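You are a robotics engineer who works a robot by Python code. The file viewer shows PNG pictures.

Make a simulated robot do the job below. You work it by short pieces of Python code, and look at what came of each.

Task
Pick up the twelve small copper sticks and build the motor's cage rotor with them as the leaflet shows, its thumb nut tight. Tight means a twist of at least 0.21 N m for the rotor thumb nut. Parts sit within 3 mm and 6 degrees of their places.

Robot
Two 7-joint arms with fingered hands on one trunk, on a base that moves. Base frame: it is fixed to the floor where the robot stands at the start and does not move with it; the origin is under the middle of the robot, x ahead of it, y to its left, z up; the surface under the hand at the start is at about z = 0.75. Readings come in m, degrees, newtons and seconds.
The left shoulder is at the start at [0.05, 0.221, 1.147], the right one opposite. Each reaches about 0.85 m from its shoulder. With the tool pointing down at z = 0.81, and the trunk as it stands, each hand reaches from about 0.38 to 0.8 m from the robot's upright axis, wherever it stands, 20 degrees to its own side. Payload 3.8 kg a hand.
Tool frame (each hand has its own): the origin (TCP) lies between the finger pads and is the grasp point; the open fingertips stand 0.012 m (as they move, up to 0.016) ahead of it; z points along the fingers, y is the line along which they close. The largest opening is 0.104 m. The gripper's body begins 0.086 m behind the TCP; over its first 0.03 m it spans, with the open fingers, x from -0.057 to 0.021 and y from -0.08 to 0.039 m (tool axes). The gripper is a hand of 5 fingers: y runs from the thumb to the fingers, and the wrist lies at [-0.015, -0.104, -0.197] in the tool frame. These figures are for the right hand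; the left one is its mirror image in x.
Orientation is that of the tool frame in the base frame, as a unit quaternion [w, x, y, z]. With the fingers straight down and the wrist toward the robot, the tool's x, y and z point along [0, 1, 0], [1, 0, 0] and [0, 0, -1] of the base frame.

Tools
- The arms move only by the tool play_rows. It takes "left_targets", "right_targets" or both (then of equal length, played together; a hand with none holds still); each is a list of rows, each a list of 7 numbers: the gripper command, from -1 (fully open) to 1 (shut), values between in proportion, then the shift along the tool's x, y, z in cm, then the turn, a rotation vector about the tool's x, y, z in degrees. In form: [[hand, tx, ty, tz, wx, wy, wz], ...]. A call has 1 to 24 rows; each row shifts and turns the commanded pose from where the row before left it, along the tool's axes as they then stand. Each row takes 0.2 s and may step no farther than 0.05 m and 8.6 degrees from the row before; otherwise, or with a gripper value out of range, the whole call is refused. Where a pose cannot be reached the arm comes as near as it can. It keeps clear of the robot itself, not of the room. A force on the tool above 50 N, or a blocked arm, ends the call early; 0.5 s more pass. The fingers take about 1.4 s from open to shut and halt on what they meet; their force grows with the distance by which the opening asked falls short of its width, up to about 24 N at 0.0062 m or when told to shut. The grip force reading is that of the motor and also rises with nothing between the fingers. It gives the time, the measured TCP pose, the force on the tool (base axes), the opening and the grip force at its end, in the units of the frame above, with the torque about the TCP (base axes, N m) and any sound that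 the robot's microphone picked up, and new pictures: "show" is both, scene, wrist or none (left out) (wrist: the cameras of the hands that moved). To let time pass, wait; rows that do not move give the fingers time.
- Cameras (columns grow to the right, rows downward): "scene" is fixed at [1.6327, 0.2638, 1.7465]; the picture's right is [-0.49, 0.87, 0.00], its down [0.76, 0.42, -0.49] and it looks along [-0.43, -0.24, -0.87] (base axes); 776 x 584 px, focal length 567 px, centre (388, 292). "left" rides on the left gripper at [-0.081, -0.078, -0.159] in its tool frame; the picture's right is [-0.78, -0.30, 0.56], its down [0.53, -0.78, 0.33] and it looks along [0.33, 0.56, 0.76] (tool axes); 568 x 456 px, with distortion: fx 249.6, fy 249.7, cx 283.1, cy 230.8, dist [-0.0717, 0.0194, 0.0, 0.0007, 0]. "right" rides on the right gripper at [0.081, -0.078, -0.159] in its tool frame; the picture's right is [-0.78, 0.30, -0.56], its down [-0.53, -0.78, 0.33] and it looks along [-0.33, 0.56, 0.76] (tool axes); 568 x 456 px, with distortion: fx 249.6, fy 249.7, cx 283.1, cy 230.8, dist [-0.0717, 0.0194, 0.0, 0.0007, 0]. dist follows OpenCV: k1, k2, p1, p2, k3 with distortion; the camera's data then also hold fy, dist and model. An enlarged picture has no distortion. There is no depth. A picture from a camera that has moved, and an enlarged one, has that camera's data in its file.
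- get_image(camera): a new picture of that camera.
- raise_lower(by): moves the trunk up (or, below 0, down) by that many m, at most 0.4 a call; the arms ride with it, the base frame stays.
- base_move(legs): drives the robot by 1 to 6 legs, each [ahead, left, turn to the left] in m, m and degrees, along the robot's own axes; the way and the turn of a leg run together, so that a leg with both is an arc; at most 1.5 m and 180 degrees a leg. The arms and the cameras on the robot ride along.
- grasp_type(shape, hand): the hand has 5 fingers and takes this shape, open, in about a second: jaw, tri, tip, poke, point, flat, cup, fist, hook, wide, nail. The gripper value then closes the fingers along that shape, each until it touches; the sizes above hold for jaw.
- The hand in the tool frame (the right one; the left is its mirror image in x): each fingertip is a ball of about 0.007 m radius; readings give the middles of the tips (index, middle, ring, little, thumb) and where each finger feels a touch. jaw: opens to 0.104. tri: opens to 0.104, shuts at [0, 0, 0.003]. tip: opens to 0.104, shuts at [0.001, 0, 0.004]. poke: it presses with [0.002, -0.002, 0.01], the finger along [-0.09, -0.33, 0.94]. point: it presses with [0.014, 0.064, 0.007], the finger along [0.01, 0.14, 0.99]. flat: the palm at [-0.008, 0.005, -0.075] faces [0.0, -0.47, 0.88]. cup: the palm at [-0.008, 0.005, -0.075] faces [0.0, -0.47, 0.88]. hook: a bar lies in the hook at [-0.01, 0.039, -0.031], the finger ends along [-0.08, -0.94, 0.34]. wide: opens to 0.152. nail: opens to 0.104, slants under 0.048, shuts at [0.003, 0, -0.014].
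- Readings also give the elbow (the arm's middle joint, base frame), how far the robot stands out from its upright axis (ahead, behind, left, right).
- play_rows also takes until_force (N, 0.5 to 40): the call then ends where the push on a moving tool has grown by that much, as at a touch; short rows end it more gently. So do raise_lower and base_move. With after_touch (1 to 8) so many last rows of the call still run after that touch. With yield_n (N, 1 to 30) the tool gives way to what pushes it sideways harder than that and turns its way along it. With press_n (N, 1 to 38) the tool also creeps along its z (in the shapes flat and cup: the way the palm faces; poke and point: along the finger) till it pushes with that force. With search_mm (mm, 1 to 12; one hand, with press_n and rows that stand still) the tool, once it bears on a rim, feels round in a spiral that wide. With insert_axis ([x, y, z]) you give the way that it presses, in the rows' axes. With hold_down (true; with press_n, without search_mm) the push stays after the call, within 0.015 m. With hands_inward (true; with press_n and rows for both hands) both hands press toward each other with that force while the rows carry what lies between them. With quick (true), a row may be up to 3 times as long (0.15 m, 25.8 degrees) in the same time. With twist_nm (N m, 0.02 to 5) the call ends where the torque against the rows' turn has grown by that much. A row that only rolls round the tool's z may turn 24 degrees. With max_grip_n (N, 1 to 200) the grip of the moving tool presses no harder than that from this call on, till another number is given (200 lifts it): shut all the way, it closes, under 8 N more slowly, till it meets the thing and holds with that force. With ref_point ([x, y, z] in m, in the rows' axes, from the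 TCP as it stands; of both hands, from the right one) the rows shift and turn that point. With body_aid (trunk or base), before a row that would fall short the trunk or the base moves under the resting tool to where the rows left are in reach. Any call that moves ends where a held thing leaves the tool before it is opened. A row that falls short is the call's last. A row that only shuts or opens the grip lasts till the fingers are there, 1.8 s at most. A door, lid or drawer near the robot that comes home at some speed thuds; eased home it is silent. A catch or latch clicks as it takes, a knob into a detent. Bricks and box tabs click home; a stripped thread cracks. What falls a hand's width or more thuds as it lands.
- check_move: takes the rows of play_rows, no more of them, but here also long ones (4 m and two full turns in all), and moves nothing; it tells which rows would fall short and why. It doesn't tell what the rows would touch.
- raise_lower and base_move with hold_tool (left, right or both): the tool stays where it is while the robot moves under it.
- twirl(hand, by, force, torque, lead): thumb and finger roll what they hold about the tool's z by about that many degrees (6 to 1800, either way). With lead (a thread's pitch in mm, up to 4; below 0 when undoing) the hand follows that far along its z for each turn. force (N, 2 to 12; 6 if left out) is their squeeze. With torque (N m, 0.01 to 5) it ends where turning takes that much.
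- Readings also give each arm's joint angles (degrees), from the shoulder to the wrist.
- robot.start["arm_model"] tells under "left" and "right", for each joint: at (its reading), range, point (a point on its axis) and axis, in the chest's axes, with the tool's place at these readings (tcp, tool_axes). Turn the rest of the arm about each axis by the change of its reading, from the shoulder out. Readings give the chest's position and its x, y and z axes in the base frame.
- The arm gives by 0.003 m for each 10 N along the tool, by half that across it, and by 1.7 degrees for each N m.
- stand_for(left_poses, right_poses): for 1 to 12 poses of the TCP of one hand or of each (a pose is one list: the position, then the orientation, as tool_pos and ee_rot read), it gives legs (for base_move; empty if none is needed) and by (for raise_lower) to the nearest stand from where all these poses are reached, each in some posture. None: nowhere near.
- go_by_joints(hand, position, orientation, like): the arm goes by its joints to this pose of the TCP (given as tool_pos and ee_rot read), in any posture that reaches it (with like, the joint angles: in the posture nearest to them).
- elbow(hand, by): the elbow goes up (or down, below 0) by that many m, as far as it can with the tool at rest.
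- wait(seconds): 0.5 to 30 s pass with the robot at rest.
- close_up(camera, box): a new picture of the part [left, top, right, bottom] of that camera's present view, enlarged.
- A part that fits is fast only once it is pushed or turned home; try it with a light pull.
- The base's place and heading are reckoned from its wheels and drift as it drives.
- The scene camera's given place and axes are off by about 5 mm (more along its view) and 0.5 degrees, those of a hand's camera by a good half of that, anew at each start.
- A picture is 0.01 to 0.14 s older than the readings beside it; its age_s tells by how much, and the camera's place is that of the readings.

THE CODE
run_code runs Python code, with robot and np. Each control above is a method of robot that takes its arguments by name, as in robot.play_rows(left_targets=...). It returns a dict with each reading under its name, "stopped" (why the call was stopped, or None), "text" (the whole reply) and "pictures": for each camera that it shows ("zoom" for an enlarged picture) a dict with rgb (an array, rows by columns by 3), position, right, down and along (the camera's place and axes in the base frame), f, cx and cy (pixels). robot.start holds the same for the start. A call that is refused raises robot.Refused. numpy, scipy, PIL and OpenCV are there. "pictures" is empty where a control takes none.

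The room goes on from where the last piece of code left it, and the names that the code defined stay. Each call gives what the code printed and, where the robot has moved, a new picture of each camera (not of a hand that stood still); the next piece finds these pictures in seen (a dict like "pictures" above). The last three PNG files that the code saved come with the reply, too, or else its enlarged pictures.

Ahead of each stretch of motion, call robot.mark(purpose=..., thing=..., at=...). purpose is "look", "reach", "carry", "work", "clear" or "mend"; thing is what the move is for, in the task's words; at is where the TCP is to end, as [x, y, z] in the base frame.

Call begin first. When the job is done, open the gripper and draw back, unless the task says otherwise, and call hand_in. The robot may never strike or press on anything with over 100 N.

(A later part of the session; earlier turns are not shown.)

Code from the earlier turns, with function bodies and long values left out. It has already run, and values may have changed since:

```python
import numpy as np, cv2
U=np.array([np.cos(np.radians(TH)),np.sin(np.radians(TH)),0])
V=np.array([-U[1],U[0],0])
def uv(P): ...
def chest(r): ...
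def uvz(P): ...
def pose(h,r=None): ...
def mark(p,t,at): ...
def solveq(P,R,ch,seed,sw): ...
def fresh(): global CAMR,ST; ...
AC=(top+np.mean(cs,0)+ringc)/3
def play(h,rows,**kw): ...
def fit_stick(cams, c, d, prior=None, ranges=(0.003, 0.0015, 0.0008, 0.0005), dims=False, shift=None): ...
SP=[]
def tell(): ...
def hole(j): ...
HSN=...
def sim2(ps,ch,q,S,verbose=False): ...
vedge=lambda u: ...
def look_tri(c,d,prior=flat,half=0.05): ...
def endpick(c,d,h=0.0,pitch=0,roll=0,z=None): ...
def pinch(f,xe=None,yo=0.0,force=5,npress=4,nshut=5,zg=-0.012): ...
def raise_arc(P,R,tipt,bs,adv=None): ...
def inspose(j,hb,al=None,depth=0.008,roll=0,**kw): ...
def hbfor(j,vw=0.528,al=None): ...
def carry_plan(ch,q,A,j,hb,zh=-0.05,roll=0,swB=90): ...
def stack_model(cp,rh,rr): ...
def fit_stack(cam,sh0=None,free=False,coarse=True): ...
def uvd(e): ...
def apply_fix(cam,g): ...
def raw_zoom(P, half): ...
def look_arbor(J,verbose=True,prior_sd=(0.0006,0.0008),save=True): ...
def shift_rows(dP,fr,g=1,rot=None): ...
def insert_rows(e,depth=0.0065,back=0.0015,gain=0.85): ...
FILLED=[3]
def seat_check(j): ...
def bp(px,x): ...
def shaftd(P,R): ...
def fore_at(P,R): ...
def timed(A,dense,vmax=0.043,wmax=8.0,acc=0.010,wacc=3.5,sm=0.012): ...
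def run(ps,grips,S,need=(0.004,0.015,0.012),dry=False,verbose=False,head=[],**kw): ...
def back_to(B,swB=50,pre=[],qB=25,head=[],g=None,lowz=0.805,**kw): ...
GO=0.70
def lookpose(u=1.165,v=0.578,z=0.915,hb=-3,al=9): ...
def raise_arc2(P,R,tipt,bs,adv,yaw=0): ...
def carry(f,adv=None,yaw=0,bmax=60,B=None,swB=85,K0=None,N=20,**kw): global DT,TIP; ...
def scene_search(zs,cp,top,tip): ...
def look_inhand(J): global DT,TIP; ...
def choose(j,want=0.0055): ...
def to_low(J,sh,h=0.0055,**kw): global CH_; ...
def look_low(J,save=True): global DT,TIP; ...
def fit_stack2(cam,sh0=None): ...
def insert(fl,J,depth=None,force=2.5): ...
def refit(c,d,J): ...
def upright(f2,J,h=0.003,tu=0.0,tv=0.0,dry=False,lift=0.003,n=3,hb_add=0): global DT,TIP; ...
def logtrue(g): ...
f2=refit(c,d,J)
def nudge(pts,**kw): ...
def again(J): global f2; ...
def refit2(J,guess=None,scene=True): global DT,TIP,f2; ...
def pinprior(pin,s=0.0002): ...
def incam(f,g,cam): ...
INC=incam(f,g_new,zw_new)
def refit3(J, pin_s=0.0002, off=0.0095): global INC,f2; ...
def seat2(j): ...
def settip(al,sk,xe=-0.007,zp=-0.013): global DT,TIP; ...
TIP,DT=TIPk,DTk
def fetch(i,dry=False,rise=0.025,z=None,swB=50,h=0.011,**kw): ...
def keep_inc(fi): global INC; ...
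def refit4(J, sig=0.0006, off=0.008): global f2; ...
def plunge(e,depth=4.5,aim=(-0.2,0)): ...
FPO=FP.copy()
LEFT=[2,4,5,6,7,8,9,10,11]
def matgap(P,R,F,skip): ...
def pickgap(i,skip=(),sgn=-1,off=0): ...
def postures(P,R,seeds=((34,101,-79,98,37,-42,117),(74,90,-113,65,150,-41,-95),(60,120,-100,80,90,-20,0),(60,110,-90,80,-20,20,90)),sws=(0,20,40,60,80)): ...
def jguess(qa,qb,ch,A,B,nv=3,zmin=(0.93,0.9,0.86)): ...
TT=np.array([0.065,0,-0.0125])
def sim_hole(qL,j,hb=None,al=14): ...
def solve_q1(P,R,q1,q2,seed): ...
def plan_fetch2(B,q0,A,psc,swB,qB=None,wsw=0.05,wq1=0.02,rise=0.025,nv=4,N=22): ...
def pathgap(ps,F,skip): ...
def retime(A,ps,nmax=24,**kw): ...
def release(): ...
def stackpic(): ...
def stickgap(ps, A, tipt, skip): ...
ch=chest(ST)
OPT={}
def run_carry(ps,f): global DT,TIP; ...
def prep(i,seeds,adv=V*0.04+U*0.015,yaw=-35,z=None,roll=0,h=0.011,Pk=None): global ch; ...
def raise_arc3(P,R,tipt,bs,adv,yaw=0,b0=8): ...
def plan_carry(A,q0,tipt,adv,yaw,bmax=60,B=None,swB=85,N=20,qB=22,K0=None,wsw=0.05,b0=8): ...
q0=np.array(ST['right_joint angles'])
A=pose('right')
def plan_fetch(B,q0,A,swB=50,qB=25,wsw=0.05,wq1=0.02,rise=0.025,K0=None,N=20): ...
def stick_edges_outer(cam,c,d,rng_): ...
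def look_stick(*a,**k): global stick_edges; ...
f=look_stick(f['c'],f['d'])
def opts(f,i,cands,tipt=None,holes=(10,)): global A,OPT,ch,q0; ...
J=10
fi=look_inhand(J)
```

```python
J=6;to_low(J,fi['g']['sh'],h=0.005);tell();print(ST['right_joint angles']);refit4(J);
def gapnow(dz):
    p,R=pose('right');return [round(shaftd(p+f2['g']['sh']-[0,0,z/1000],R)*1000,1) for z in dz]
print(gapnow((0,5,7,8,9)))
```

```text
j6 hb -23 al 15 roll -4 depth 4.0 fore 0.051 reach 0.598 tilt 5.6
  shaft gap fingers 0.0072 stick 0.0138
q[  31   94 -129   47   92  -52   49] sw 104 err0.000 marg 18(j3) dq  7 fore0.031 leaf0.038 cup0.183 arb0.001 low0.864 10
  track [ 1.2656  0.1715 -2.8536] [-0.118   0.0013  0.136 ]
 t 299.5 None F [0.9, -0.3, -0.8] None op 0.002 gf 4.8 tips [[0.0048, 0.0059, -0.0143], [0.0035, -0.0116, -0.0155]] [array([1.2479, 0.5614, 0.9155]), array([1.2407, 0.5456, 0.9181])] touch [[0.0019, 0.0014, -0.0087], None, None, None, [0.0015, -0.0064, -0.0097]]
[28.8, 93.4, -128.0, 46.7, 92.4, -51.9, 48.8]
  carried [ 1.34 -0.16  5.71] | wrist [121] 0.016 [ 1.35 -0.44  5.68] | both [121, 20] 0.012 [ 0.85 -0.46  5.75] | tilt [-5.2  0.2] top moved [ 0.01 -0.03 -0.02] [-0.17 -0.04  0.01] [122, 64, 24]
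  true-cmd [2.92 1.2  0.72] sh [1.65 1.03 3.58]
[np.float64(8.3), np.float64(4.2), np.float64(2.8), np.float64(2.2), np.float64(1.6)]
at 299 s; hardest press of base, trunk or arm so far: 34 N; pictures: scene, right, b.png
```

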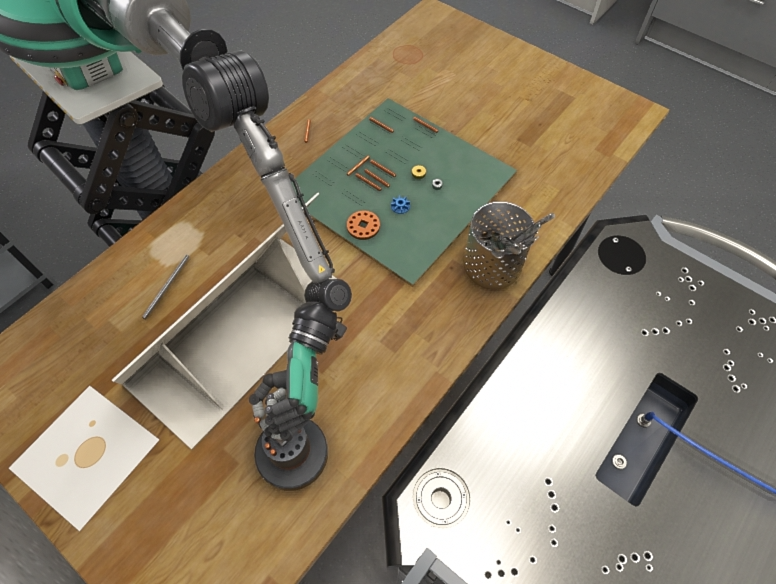

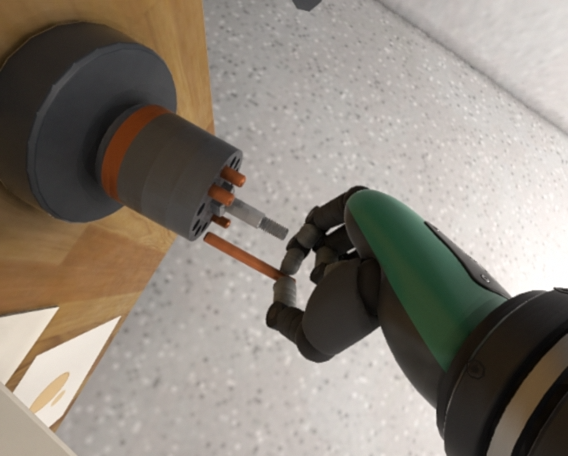

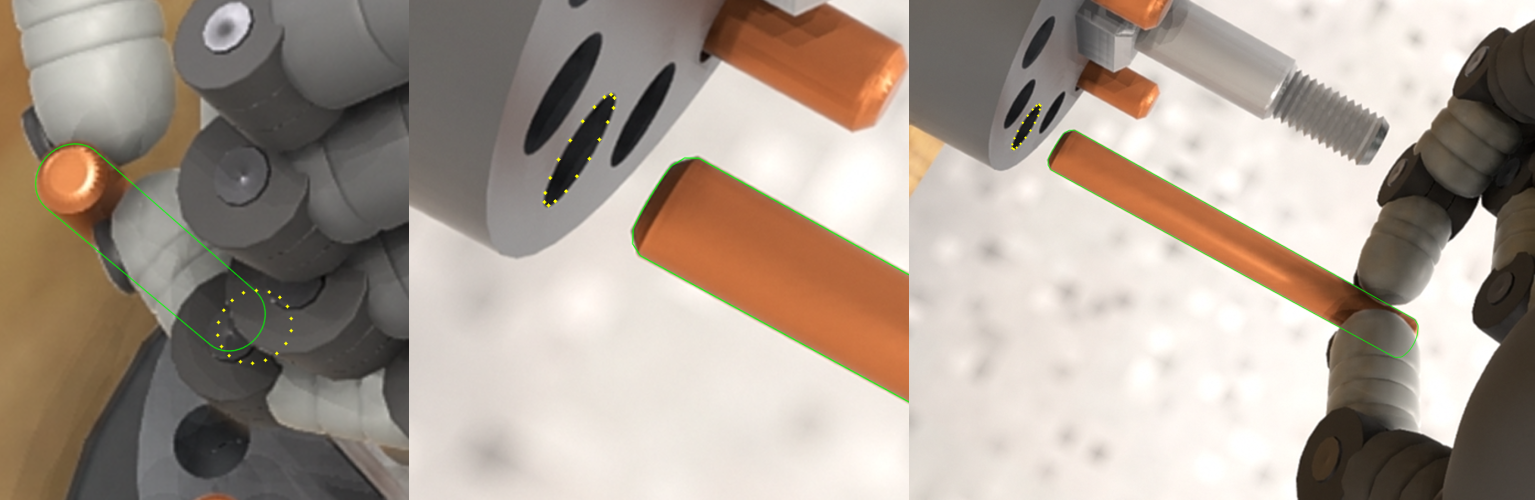

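```python
plunge((1.5,-0.5,5.7),depth=3.5);refit4(J);
```

```text
track [ 1.2359 -0.8692 -3.1737] [-0.1605  0.0419  0.0939]
 t 300.7 None F [1.6, 0.5, 1.0] None op 0.002 gf 2.6 tips [[0.0051, 0.0047, -0.0149], [0.0035, -0.0116, -0.0155]] [array([1.2451, 0.56  , 0.9059]), array([1.239 , 0.5451, 0.9086])] touch [[0.0107, 0.0212, -0.0218], None, None, None, None]
  carried [ 0.26  0.18 -4.35] | wrist [113] 0.040 [ 0.35 -0.36 -3.96] | both [112, 6] 0.030 [-1.87 -0.48 -3.76] | tilt [-5.  -0.2] top moved [-0.11  0.2   0.41] [0.28 0.23 0.33] [99, 55, 27]
  true-cmd [ 3.53  0.64 -0.56] sh [2.29 1.51 2.61]
at 301 s; hardest press of base, trunk or arm so far: 34 N; pictures: scene, right, b.png
```

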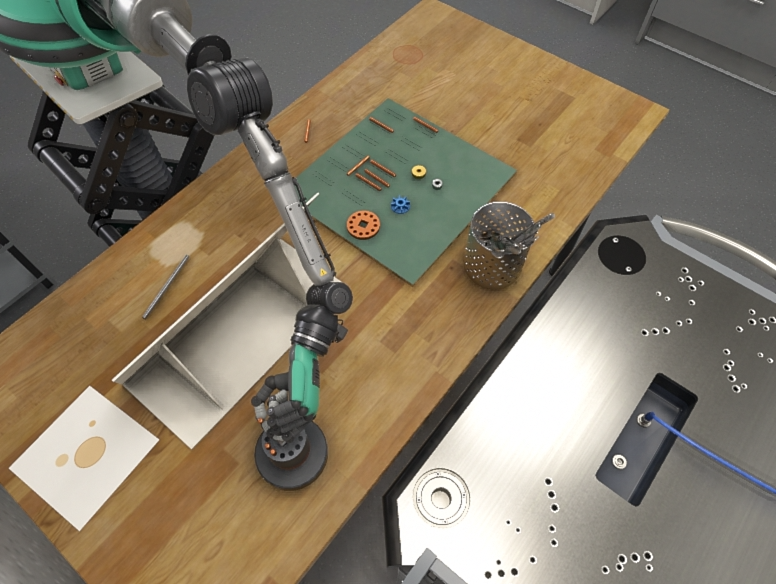

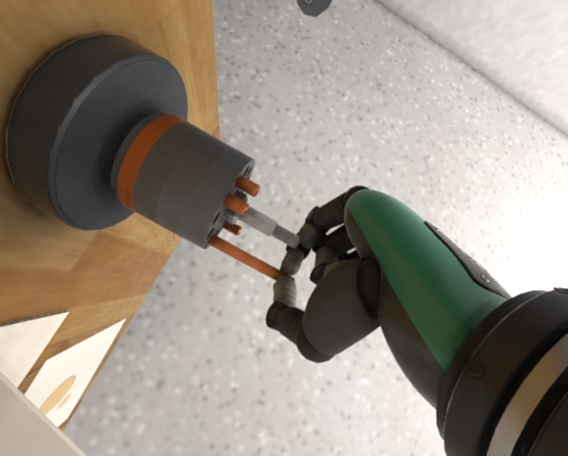

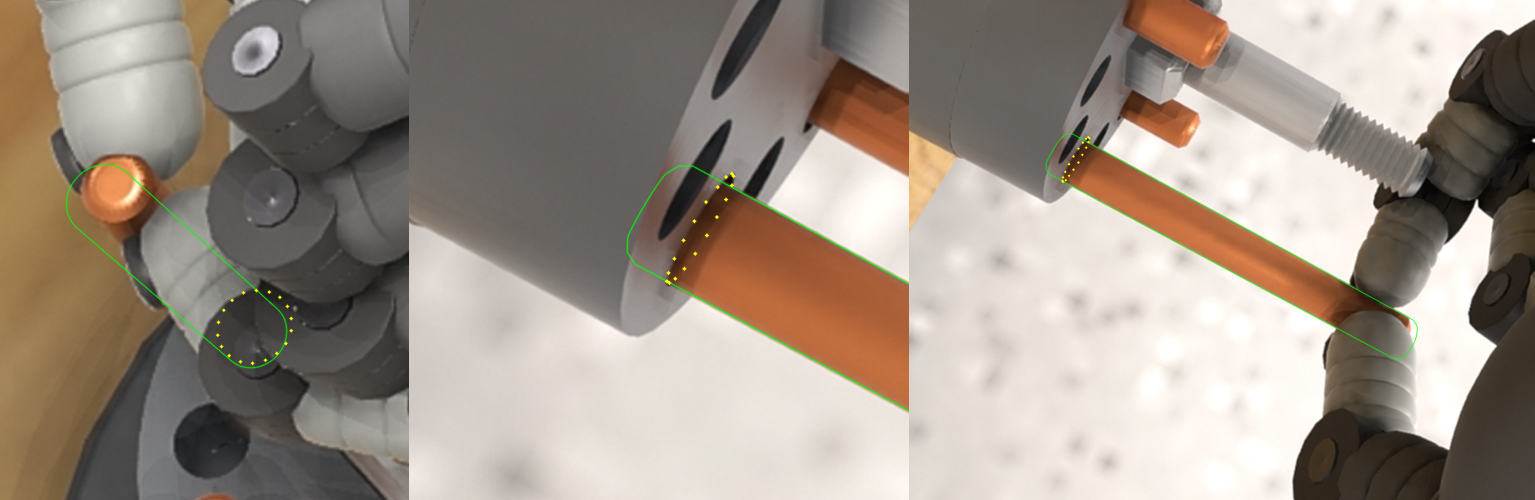

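```python
FILLED.append(6);mark('clear','copper stick in its hole',pose('right')[0]+[0,0,0.002])
R=pose('right')[1];play('right',[[GO,*(R.T@np.array([0,0,0.05])),0,0,0],[GO,*(R.T@np.array([0,0,0.17])),0,0,0],[GO,0,0,0,0,0,0]]);tell();g=seat2(None);LEFT.remove(6)
```

```text
track [ 1.6077  0.2036 -5.063 ] [-0.0446  0.1145  0.1097]
 t 301.8 None F [-0.5, 0.4, 0.6] None op 0.0158 gf 0.0 tips [[0.0025, 0.016, -0.0144], [0.0031, -0.0151, -0.0144]] [array([1.2508, 0.5713, 0.9079]), array([1.2391, 0.5425, 0.9093])] touch None
at 302 s; hardest press of base, trunk or arm so far: 34 N; pictures: scene, right, b.png
```

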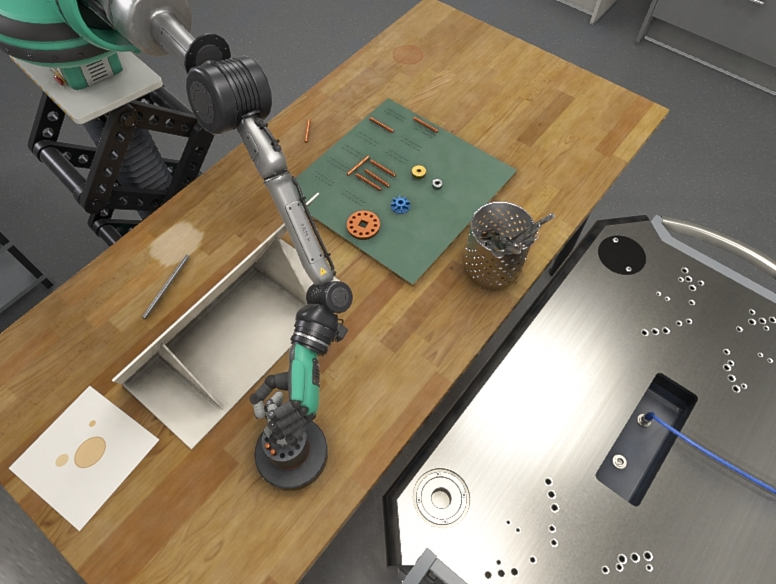

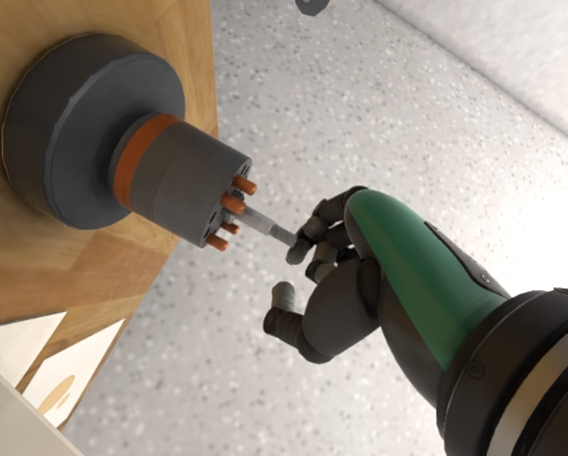

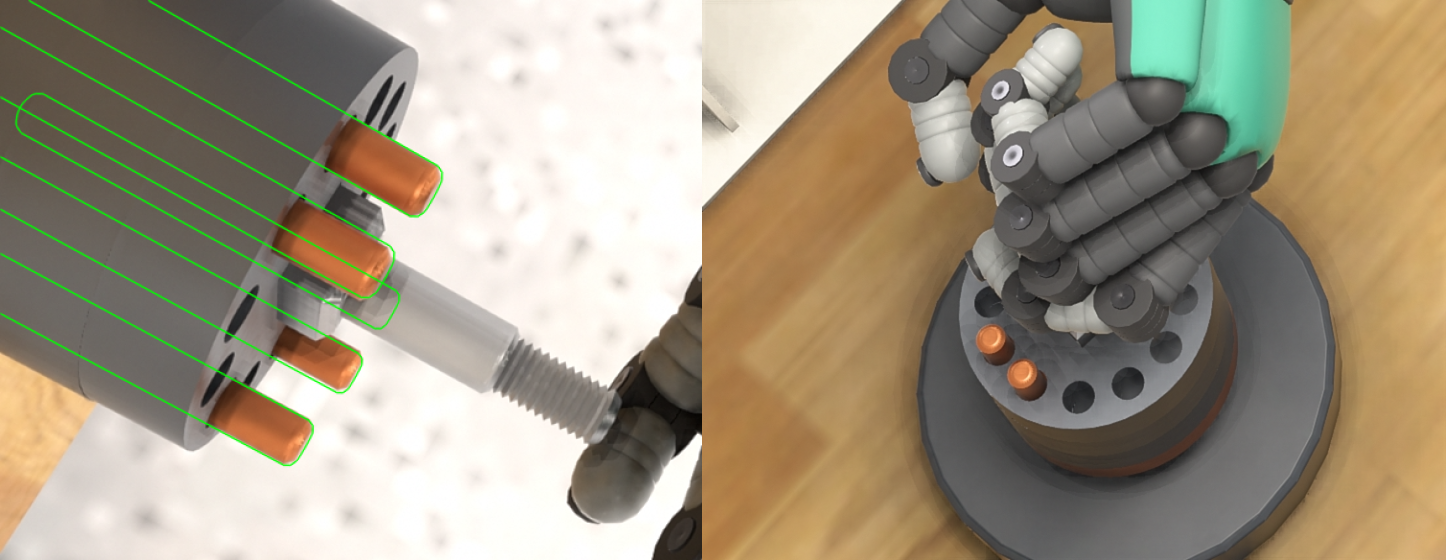

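```python
def prep2(Pk,Bh,qT,sw,adv=V*0.04+U*0.015,yaw=-25,qB=None,wq1=0.04,rise=0.022):
    global ch
    ch=chest(ST);q0=np.array(ST['right_joint angles']);A=pose('right');P,R=Pk
    qT=solveq(P,R,ch,np.array(qT,float),sw)[0];print(' qT',qT.round())
    psc,sc=plan_carry((P,R),qT,TT,adv,yaw,b0=20);n=len(psc)
    K0=[(psc[k][0]+[0,0,0.0 if psc[k][0][2]>0.9 else 0.015],psc[k][1]) for k in np.round(np.linspace(n-3,0,6)[1:-1]).astype(int)]
    ps,s=plan_fetch(Bh,q0,A,sw,qB=qT[0] if qB is None else qB,wsw=0.1,wq1=wq1,K0=K0,N=22,rise=rise)
    print('  gaps',pathgap(ps,FPO,[]));psc,sc=plan_carry((P,R),s['q'],TT,adv,yaw,b0=20);print('   ',sim_hole(sc['q'],10));return ps
Pk=endpick(SP[5][0],-SP[5][1],h=0);Bh=(Pk[0]-Pk[1][:,0]*0.013+[0,0,0.010],Pk[1])
ps=prep2(Pk,Bh,(10,105,-62,100,45,10,50),55)
```

```text
qT [  7. 102. -63.  97.  56.  10.  36.]
  carry q[ 132  140 -114   75  159   79 -171] sw -20 err0.000 marg  1(j2) dq 65 fore-0.008 leaf0.022 cup0.131 arb0.069 low0.763 46 cost 272.1 qA [ -18   90  -27  121  181   91 -115]
  fetch q[  85  105 -124   96  -53   12  131] sw  33 err0.000 marg 16(j2) dq 49 fore0.030 leaf0.026 cup0.086 arb0.002 low0.772 31 cost 30.1
  gaps {5: 9.2, 7: 9.5, 8: 9.0}
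  carry q[-16 111 -81  75  64 -54  71] sw 103 err0.000 marg 16(j6) dq 57 fore0.039 leaf0.030 cup0.110 arb0.069 low0.763 24 cost 9.3 qA [-17  90 -28 121   1 -91  65]
    j10 q[-16  87 -92  39  88 -42  56] sw 115 err0.000 marg 37(j2) dq  7 fore0.011 leaf0.039 cup0.202 arb0.003 low0.847
at 302 s; hardest press of base, trunk or arm so far: 34 N; pictures: none, as the robot has not moved
```

```python
print(ST['chest position'])
for qT,sw in (((40,103,-88,99,0,7,85),46),):
    ps=prep2(Pk,Bh,qT,sw,yaw=-15,qB=30);s=sim2(ps,ch,np.array(ST['right_joint angles']),HSN);print(np.round(s['Q'][::2]).astype(int))
```

```text
[1.0714, -0.7726, 1.2028]
 qT [ 43. 100. -93.  97.  10.   6.  76.]
  carry q[  63  117 -117   75   33  -75   51] sw  55 err0.000 marg 18(j6) dq 13 fore0.023 leaf0.029 cup0.118 arb0.069 low0.763 24 cost 10.2 qA [  57   94 -105  123   -8  -82   64]
  fetch q[ 36 102 -86  96  10   8  78] sw  47 err0.000 marg 20(j3) dq 10 fore0.025 leaf0.029 cup0.107 arb0.002 low0.772 24 cost 12.1
  gaps {5: 9.2, 7: 9.5, 8: 9.0}
  carry q[  67  118 -118   75   31  -76   49] sw  52 err0.000 marg 18(j6) dq 13 fore0.022 leaf0.029 cup0.117 arb0.069 low0.763 24 cost 10.5 qA [  60   94 -107  123   -8  -82   64]
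    j10 q[ 117  120 -146   39   19  -62   38] sw  31 err0.000 marg  1(j3) dq 21 fore-0.007 leaf0.039 cup0.202 arb0.003 low0.847
[[  29   94 -127   47   92  -52   49]
 [  33  101 -115   57   74  -60   52]
 [  34  106 -101   69   60  -68   54]
 [  35  108  -92   82   49  -73   56]
 [  34  110  -88   97   36  -75   61]
 [  34  112  -87  108   23  -73   65]
 [  34  113  -87  116   12  -68   68]
 [  34  114  -87  120    4  -57   72]
 [  36  114  -88  119    0  -40   75]
 [  38  113  -87  114    1  -22   77]
 [  36  109  -84  105    6   -3   79]
 [  34  103  -83   97    8    8   80]]
at 302 s; hardest press of base, trunk or arm so far: 34 N; pictures: none, as the robot has not moved
```

```python
mark('reach','small copper stick',ps[-1][0]);run(ps,GO,HSN);tell();print(ST['right_joint angles'],ST['chest position'])
def look3(ids):
    out={}
    for i in ids: print(i,end='');out[i]=look_stick(*SP[i],half=0.06)
    return out
F3=look3((7,8,10,5));f=F3[5]
```

```text
q[ 36 102 -86  96  10   8  78] sw  47 err0.000 marg 20(j3) dq 10 fore0.025 leaf0.029 cup0.107 arb0.002 low0.772 24
  track [-1.7645  1.5413 -1.5406] [ 0.1638 -0.0104  0.1755]
 t 307.0 None F [-0.8, -0.3, 0.3] None op 0.0158 gf 0.1 tips [[0.0025, 0.016, -0.0144], [0.0031, -0.0151, -0.0144]] [array([0.6478, 0.3648, 0.7828]), array([0.6788, 0.3619, 0.7828])] touch None
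[34.0, 102.1, -82.7, 95.7, 7.2, 8.5, 81.1] [1.0706, -0.7734, 1.2001]
7  stick n [140] med 0.091 dz 1.2 moved [-0.6  0.8  1.2] end in tool [16.9 28.9  0.9] alpha -0.2 skew -2.4
8  stick n [147] med 0.223 dz 0.9 moved [-0.   0.6  0.9] end in tool [ 15.1 -23.9   1.1] alpha -0.2 skew -2.1
10  stick n [149] med 0.121 dz 0.6 moved [-0.5  0.4  0.6] end in tool [101.3  32.8   1.1] alpha 51.5 skew -90.0
5  stick n [140] med 0.292 dz 0.8 moved [-0.1  0.7  0.8] end in tool [ 8.  -3.7  1.2] alpha -0.2 skew -0.3
at 307 s; hardest press of base, trunk or arm so far: 34 N; pictures: scene, right, b.png
```

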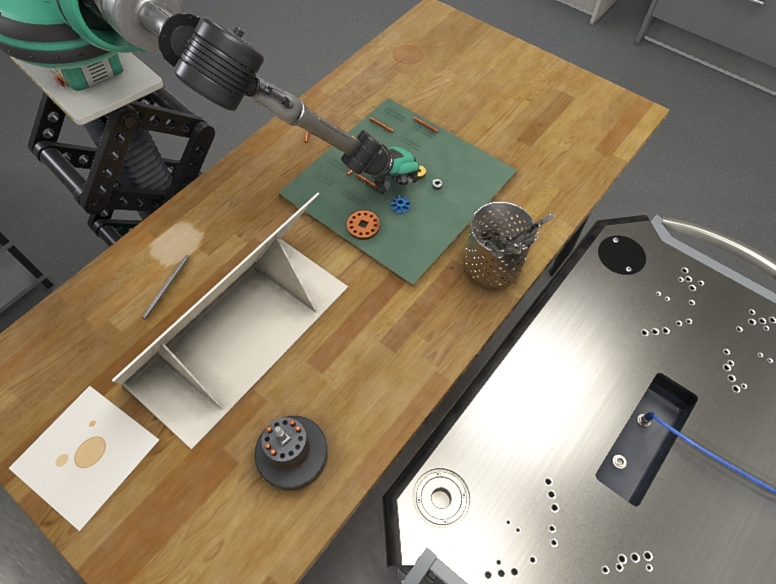

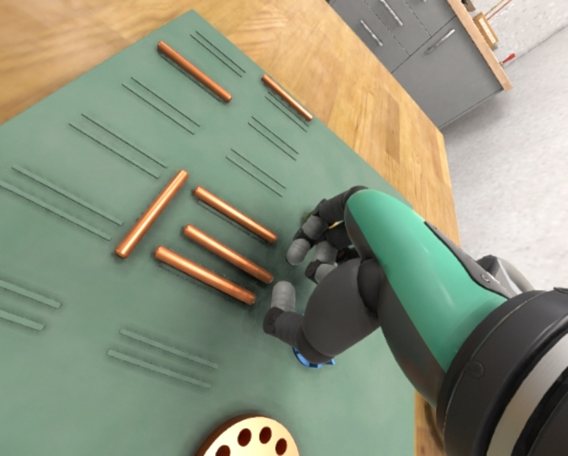

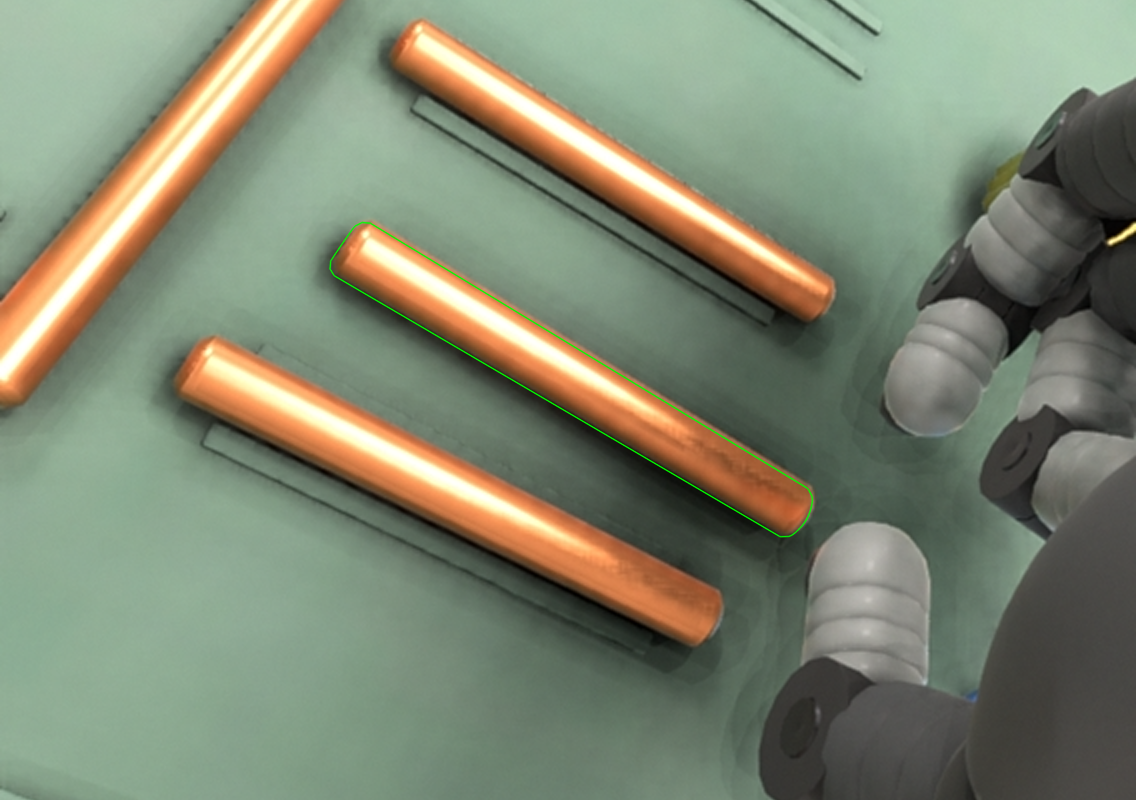

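```python
dy=(f['top'][1]+0.0012)*100;sl=(f['top'][0]+0.0066)*100
p,R=pose('right');mark('reach','small copper stick',p+R@np.array([sl/100,dy/100,0.0137]))
rows=[[GO,0,dy*0.7,0.2,0,0,0],[GO,0,dy*0.3,0.3,0,0,0]]+[[GO,0,0,0,0,0,0]]*3+[[GO,sl*t,0,0,0,0,0] for t in (0.15,0.27,0.28,0.2,0.1)]
play('right',rows,press_n=2);tell()
for i in (7,8): SP[i]=[SP[i][0]+R[:,0]*0.008,SP[i][1]]
F3=look3((7,8,10,5));f=F3[5]
```

```text
track [0. 0. 0.] [0. 0. 0.]
 t 309.5 None F [0.6, 0.5, 1.9] None op 0.0163 gf 0.0 tips [[0.003, 0.0144, -0.0142], [0.0027, -0.0158, -0.0152]] [array([0.6515, 0.3478, 0.771 ]), array([0.6817, 0.3459, 0.772 ])] touch [[0.0057, 0.0303, -0.0122], None, None, None, [0.0081, -0.0208, -0.0118]]
7  stick n [108] med 0.153 dz 0.2 moved [0.1 3.  0.2] end in tool [ 6.5 31.  -9.7] alpha -0.2 skew -1.5
8  stick n [132] med 0.170 dz 0.5 moved [ 1.1 -1.9  0.5] end in tool [  9.2 -21.9 -10. ] alpha -0.2 skew -2.2
10  stick n [138] med 0.115 dz 1.1 moved [-0.  -1.7  1.1] end in tool [ 87.2 -36.6 -10.8] alpha -60.8 skew 89.9
5  stick n [122] med 0.093 dz 1.2 moved [-0.5 -1.1  1.2] end in tool [ -6.4  -0.1 -10.6] alpha -0.2 skew -0.5
at 310 s; hardest press of base, trunk or arm so far: 34 N; pictures: scene, right, b.png
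```

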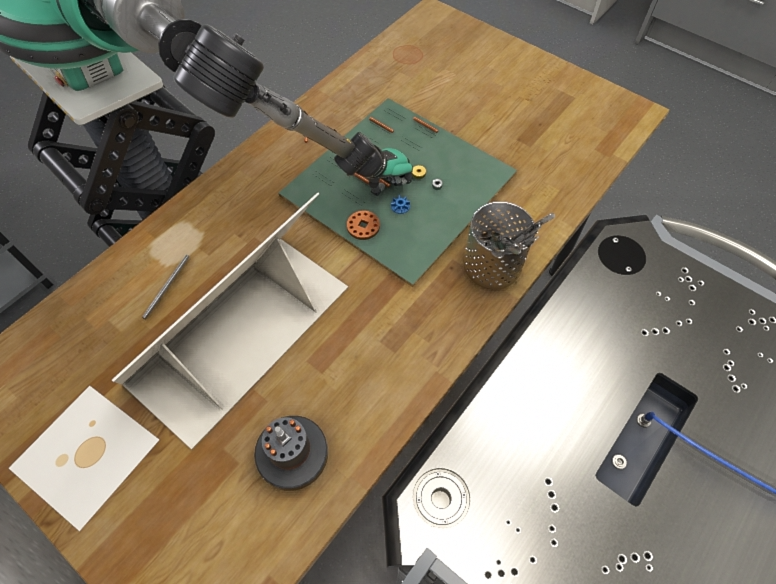

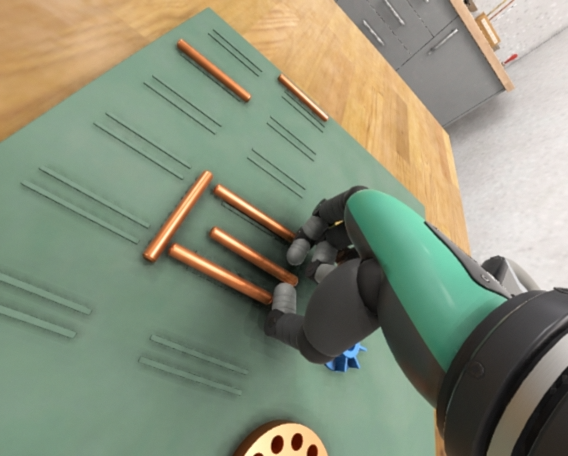

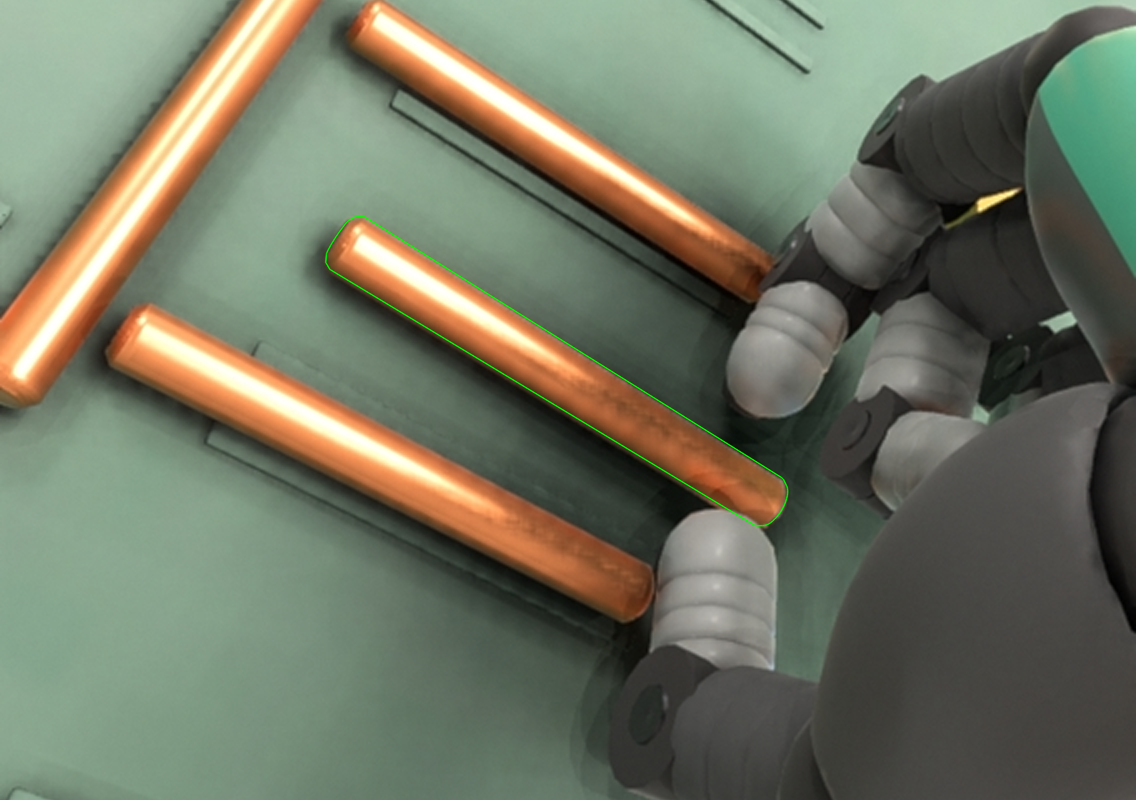

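```python
mark('work','pinch on the copper stick',pose('right')[0]-[0,0,0.002])
play('right',[[1,0,0.07,0,0,0,0]]+[[1,0,0,0,0,0,0]]*5,press_n=3.5,max_grip_n=5);tell()
for i in (7,8,10): SP[i]=[F3[i]['c'],F3[i]['d']]
F3=look3((7,8,10,5));f=F3[5];print(ST['right_joint angles'])
```

```text
track [0. 0. 0.] [0. 0. 0.]
 t 312.6 None F [0.9, 1.1, 5.0] [0.19, 0.4, 3.19] op 0.0026 gf 4.8 tips [[0.0035, 0.0057, -0.0139], [0.0035, -0.0118, -0.0166]] [array([0.6594, 0.3475, 0.7683]), array([0.6768, 0.3462, 0.771 ])] touch [[0.0038, 0.0032, -0.0084], None, None, None, [0.0019, -0.0057, -0.0129]]
7  stick n [117] med 0.186 dz 1.0 moved [ 1.8 -3.5  1. ] end in tool [ 10.5  29.  -12.9] alpha -0.3 skew -2.9
8  stick n [100] med 0.220 dz 0.8 moved [-0.2  0.4  0.8] end in tool [  9.6 -22.9 -12.7] alpha -0.3 skew -1.5
10  stick n [126] med 0.101 dz 0.4 moved [0.7 0.9 0.4] end in tool [ 86.9 -37.9 -12.6] alpha -9.2 skew 89.9
5  stick n [103] med 0.090 dz 0.5 moved [0.5 0.  0.5] end in tool [ -6.9  -2.3 -12.3] alpha -0.3 skew 0.3
[41.4, 100.6, -90.4, 97.0, 11.9, 5.9, 74.7]
at 313 s; hardest press of base, trunk or arm so far: 34 N; pictures: scene, right, b.png
```

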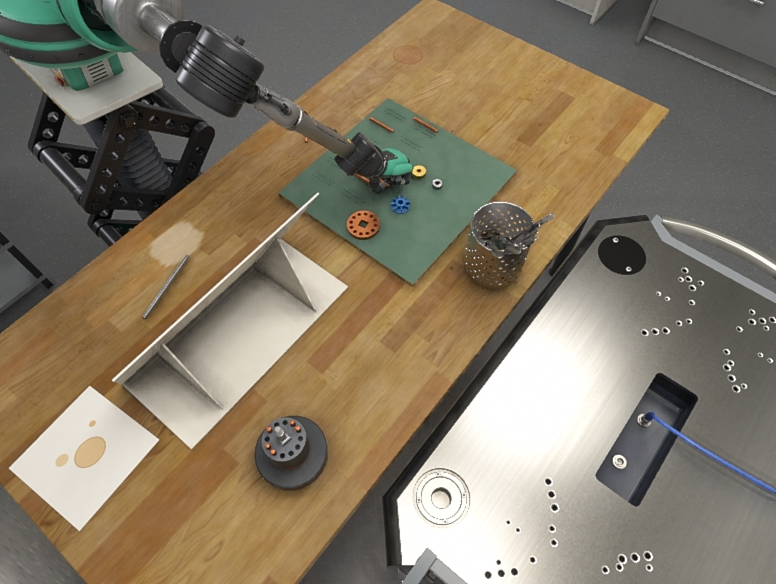

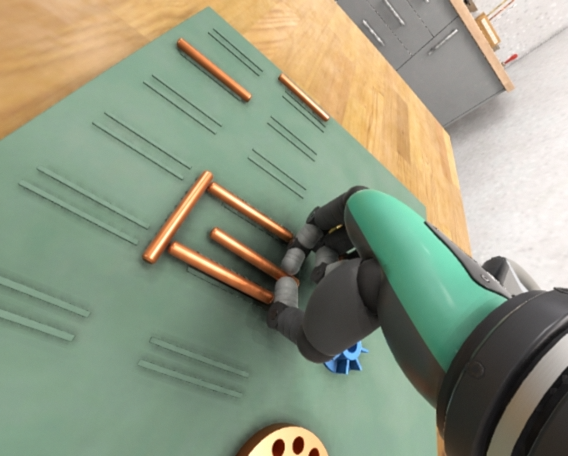

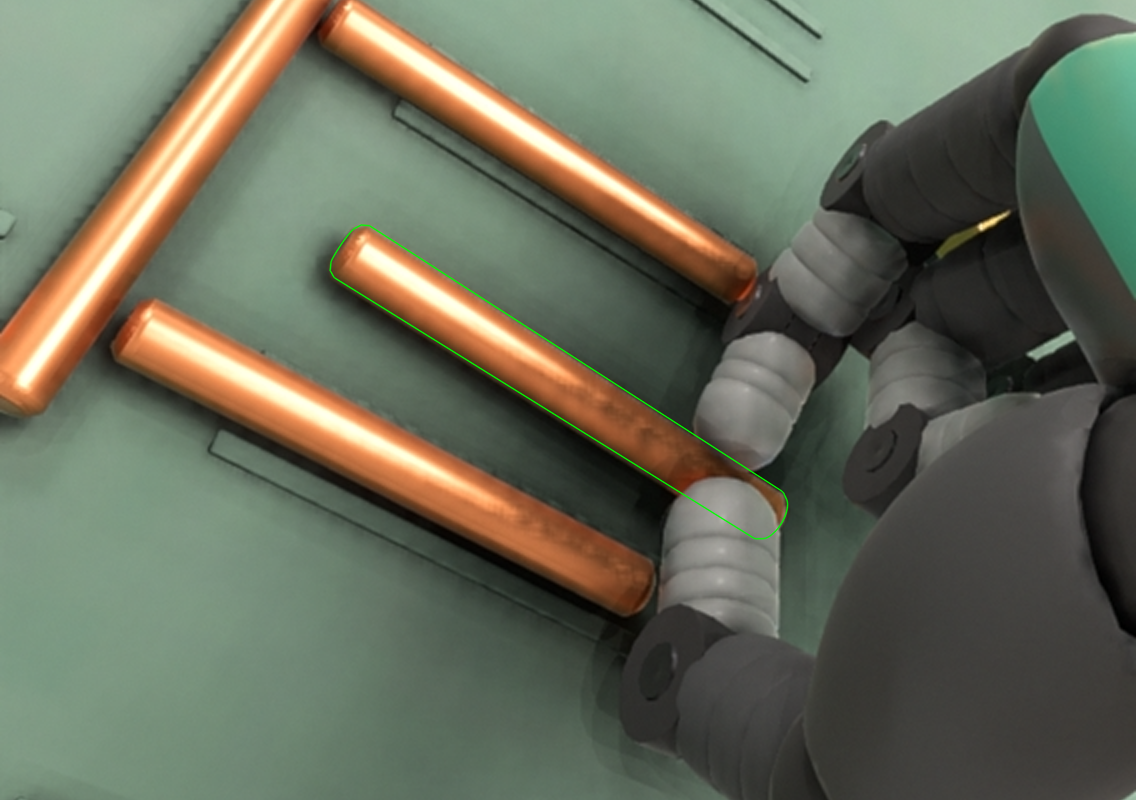

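```python
for i in (7,8,10): SP[i]=[F3[i]['c'],F3[i]['d']]
opts(f,5,((-15,V*0.04+U*0.015,20),(-35,V*0.05+U*0.0,20),(-5,V*0.06+U*0.03,20),(-30,V*0.07+U*0.03,25)),holes=(5,))
```

```text
carry q[  65  118 -117   75   32  -75   50] sw  53 err0.000 marg 18(j6) dq 13 fore0.022 leaf0.029 cup0.115 arb0.069 low0.761 24 cost 10.2 qA [  58   94 -105  123   -8  -82   63]
     ({8: 13.1, 10: 16.9}, {7: 0.3, 8: 0.9})
    j5 q[  54   93 -146   47   84  -58   54] sw  98 err0.000 marg  1(j3) dq 29 fore0.017 leaf0.039 cup0.198 arb-0.007 low0.847
  carry q[  62  117 -116   75   33  -74   51] sw  55 err0.000 marg  9(j6) dq 14 fore0.023 leaf0.030 cup0.108 arb0.069 low0.761 24 cost 9.3 qA [  62   85 -101  115   11  -96   65]
     ({8: 13.4, 10: 16.9}, {7: 0.3, 8: 1.0})
    j5 q[  54   93 -146   47   84  -58   54] sw  98 err0.000 marg  1(j3) dq 26 fore0.017 leaf0.039 cup0.198 arb-0.007 low0.847
  carry q[  67  118 -117   75   31  -75   49] sw  52 err0.000 marg 21(j4) dq 12 fore0.023 leaf0.029 cup0.093 arb0.069 low0.761 24 cost 10.4 qA [  56  101 -108  123  -20  -69   65]
     ({8: 8.8, 10: 16.9}, {7: 0.3, 8: 0.9})
    j5 q[ 109  116 -146   47   33  -77   42] sw  39 err0.000 marg  1(j3) dq 25 fore-0.000 leaf0.039 cup0.198 arb-0.007 low0.847
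  carry q[  63  117 -116   75   33  -74   50] sw  54 err0.000 marg 14(j6) dq 13 fore0.024 leaf0.030 cup0.104 arb0.069 low0.761 24 cost 9.0 qA [  60   92 -104  118    4  -89   66]
     ({8: 8.8, 10: 16.9}, {7: 0.3, 8: 0.9})
    j5 q[  54   93 -146   47   84  -58   54] sw  98 err0.000 marg  1(j3) dq 27 fore0.017 leaf0.039 cup0.198 arb-0.007 low0.847
at 313 s; hardest press of base, trunk or arm so far: 34 N; pictures: none, as the robot has not moved
```

```python
tipt=f['top']+f['dt']*0.072
for yaw,adv,wsw in ((-35,V*0.05,0.2),(-20,V*0.0,0.2),(-20,V*0.0-U*0.01,0.1)):
    OPT[len(OPT)]=o=plan_carry(A,q0,tipt,adv,yaw,b0=20,wsw=wsw,swB=80);print(len(OPT)-1,[uvz(P_).round(2).tolist() for P_,R_ in o[0][8::2]])
```

```text
carry q[  43  114 -109   75   43  -69   57] sw  69 err0.000 marg  9(j6) dq 14 fore0.024 leaf0.035 cup0.035 arb0.069 low0.761 26 cost 12.1 qA [  62   85 -101  115   11  -96   65]
4 [[0.69, 0.36, 0.83], [0.71, 0.4, 0.85], [0.74, 0.45, 0.87], [0.79, 0.5, 0.87], [0.86, 0.54, 0.87], [0.95, 0.57, 0.87], [1.04, 0.59, 0.9], [1.12, 0.59, 0.94], [1.16, 0.58, 0.97]]
  carry q[  44  114 -110   75   42  -70   57] sw  68 err0.000 marg  9(j6) dq 14 fore0.024 leaf0.035 cup0.034 arb0.069 low0.761 27 cost 13.8 qA [  59   87 -104  125   -2  -94   64]
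5 [[0.68, 0.33, 0.84], [0.7, 0.37, 0.85], [0.73, 0.43, 0.87], [0.77, 0.48, 0.87], [0.83, 0.53, 0.87], [0.91, 0.57, 0.87], [1.0, 0.59, 0.88], [1.09, 0.6, 0.92], [1.15, 0.59, 0.96], [1.17, 0.58, 0.98]]
  carry q[  61  117 -116   75   34  -74   51] sw  56 err0.000 marg  9(j6) dq 14 fore0.023 leaf0.033 cup0.102 arb0.069 low0.761 25 cost 12.0 qA [  60   85 -104  124   -1  -94   63]
6 [[0.67, 0.33, 0.84], [0.7, 0.36, 0.85], [0.76, 0.41, 0.87], [0.84, 0.47, 0.88], [0.91, 0.52, 0.89], [0.99, 0.56, 0.92], [1.07, 0.58, 0.95], [1.14, 0.58, 0.97], [1.17, 0.58, 0.98]]
at 313 s; hardest press of base, trunk or arm so far: 34 N; pictures: none, as the robot has not moved
```

```python
print(stickgap(OPT[4][0],A,tipt,[5]));run_carry(OPT[4][0][:24],f);tell();LEFT.remove(5);print(ST['right_joint angles']);J=5;fi=look_inhand(J);I2=keep_inc(fi)
for j in (5,4,1,7): to_low(j,fi['g']['sh'],h=0.005,dry=True)
```

```text
({'fan': 17.7, 8: 13.4, 10: 16.9}, {7: 0.3, 8: 1.0})
q[  45  108 -108   70   47  -72   55] sw  67 err0.000 marg  9(j6) dq 14 fore0.024 leaf0.048 cup0.035 arb0.079 low0.761 24
  track [ 4.3286 -0.613  -6.6161] [-0.4881  0.2096 -0.4563]
 t 317.9 None F [-0.1, 0.2, -0.6] None op 0.0018 gf 5.0 tips [[0.0043, 0.0048, -0.0138], [0.0015, -0.0115, -0.0158]] [array([1.1392, 0.5894, 0.9516]), array([1.1358, 0.5734, 0.9548])] touch [[0.0018, 0.0016, -0.0095], None, None, None, [0.0029, -0.0061, -0.009]]
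[41.3, 107.0, -107.6, 68.5, 49.2, -71.0, 55.9]
  inhand [122, 59] med 0.058 sc 0.32 tip [63.2 -5.4  5.4] top [ -6.7  -2.3 -11.5] a 13.6 sk -2.5 stack [1.2 2.1 3.8] [98, 62, 27] 0.020 op 0.0018
  wrist-only minus two-view: tip [-2.13 -0.65  0.07] top [-0.56 -0.13  0.12]
  j5 hb -15 al 12 roll 0 depth 4.5 fore 0.038 reach 0.578 tilt 3.0
  shaft gap fingers 0.0072 stick 0.0164
q[  43   99 -129   58   67  -59   61] sw  91 err0.000 marg 18(j3) dq  4 fore0.015 leaf0.051 cup0.163 arb0.002 low0.848 9
NOT RUN
  j4 hb -19 al 14 roll 0 depth 5.5 fore 0.045 reach 0.592 tilt 2.5
  shaft gap fingers 0.0130 stick 0.0165
q[  44   96 -131   51   76  -59   56] sw  92 err0.000 marg 16(j3) dq  5 fore0.024 leaf0.052 cup0.162 arb0.009 low0.854 9
NOT RUN
  j1 hb -8 al 14 roll 0 depth 5.5 fore 0.043 reach 0.596 tilt 2.5
  shaft gap fingers 0.0191 stick 0.0168
q[  42   95 -135   49   70  -48   60] sw  98 err0.000 marg 12(j3) dq  5 fore0.023 leaf0.052 cup0.163 arb0.015 low0.854 9
NOT RUN
  j7 hb -20 al 15 roll 2 depth 5.5 fore 0.040 reach 0.597 tilt 1.5
  shaft gap fingers 0.0121 stick 0.0089
q[  46   94 -145   48   85  -52   58] sw 105 err0.000 marg  2(j3) dq  7 fore0.020 leaf0.051 cup0.163 arb0.007 low0.854 10
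NOT RUN
at 318 s; hardest press of base, trunk or arm so far: 34 N; pictures: scene, right, b.png
```

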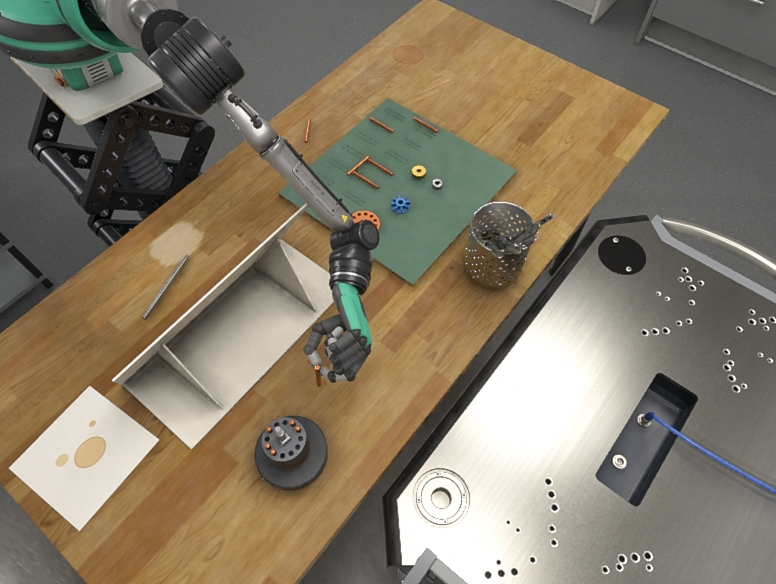

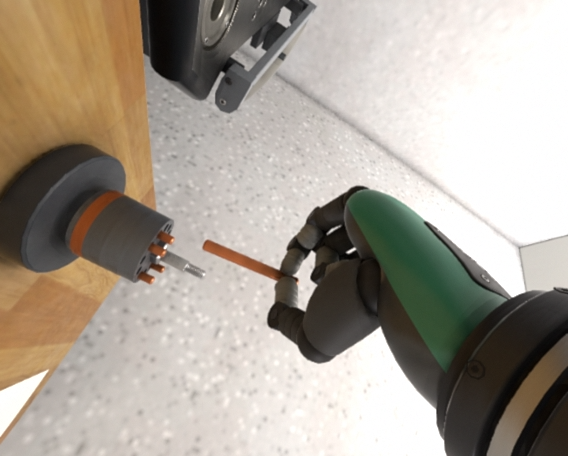

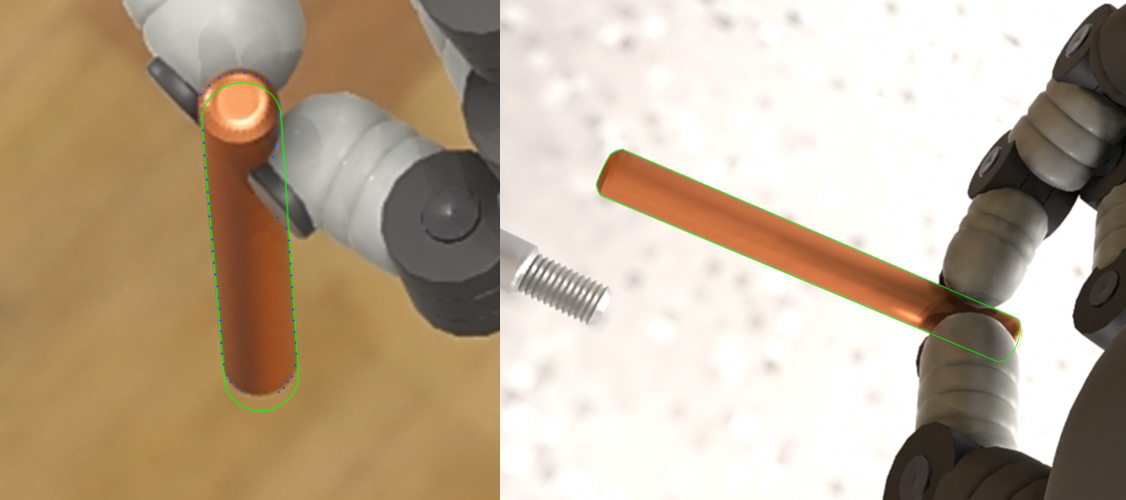

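```python
def keep_inc(fi):
    global INC,TIP,DT
    cams=[fi['E'][0]['cam'],fi['E'][1]['cam']];cm=cams[0];c,d=fi['c'],fi['d']
    fs=fit_stick(cams,c,d,ranges=(0.002,0.001,0.0006,0.0004),shift=1);fw=fit_stick([cm],fs['c'],fs['d'],ranges=(0.001,0.0006,0.0004))
    INC=incam(fs,fi['g'],cm);p,R=pose('right');TIP=R.T@(fs['c']+fs['d']*0.036-p-fi['g']['sh']);DT=R.T@fs['d']
    for nm,x in (('shifted',fs),('wrist-only',fw)): print('  ',nm,x['n'],'%.3f'%x['med'],'minus two-view: tip',uvd(x['c']+x['d']*0.036-c-d*0.036).round(2),'top',uvd(x['c']-x['d']*0.036-c+d*0.036).round(2),uvd(x['sh']).round(2))
    print('   top',((TIP-DT*0.072)*1000).round(1),'a %.1f sk %.1f'%(np.degrees(np.arctan2(DT[2],DT[0])),np.degrees(np.arcsin(DT[1]))),'rv',np.degrees(fi['g']['rv']).round(2))
keep_inc(fi)
```

```text
shifted [122, 63] 0.027 minus two-view: tip [-1.4  -0.43  0.06] top [-0.91 -0.23  0.07] [-0.12  0.77 -0.08]
   wrist-only [122] 0.015 minus two-view: tip [-2.13 -0.65  0.07] top [-0.57 -0.14  0.12] [0. 0. 0.]
   top [ -6.6  -2.6 -12.4] a 13.2 sk -2.7 rv [ 0.09  0.02 -0.29]
at 318 s; hardest press of base, trunk or arm so far: 34 N; pictures: none, as the robot has not moved
```

```python
J=5;to_low(J,fi['g']['sh'],h=0.0055);tell();print(ST['right_joint angles']);refit4(J);print(gapnow((0,5,7,8,9,10)))
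```

```text
j5 hb -13 al 12 roll 0 depth 3.5 fore 0.036 reach 0.572 tilt 3.0
  shaft gap fingers 0.0074 stick 0.0164
q[  43  101 -129   60   63  -58   64] sw  91 err0.000 marg 18(j3) dq  4 fore0.013 leaf0.047 cup0.163 arb0.002 low0.848 9
  track [ 3.9599 -0.9995 -3.5694] [-0.4691  0.0999 -0.2535]
 t 320.1 None F [-0.1, 0.3, 0.0] None op 0.0018 gf 5.1 tips [[0.0043, 0.0048, -0.0138], [0.0015, -0.0115, -0.0158]] [array([1.2259, 0.5642, 0.9172]), array([1.2209, 0.5486, 0.9204])] touch [[0.0018, 0.0013, -0.0091], None, None, None, [0.0022, -0.0058, -0.0084]]
[44.0, 101.4, -128.5, 60.6, 61.9, -59.0, 63.2]
  carried [ 0.13 -1.22  7.11] | wrist [110] 0.007 [ 0.15 -1.31  7.09] | both [110, 52] 0.019 [ 0.57 -1.24  7.1 ] | tilt [ 0.8 -3. ] top moved [ 0.01 -0.01 -0.02] [ 0.07  0.   -0.01] [68, 56, 26]
  true-cmd [ 5.25 -1.   -1.23] sh [ 1.29 -0.    2.34]
[np.float64(8.5), np.float64(4.2), np.float64(2.7), np.float64(2.0), np.float64(1.3), np.float64(0.7)]
at 320 s; hardest press of base, trunk or arm so far: 34 N; pictures: scene, right, b.png
```

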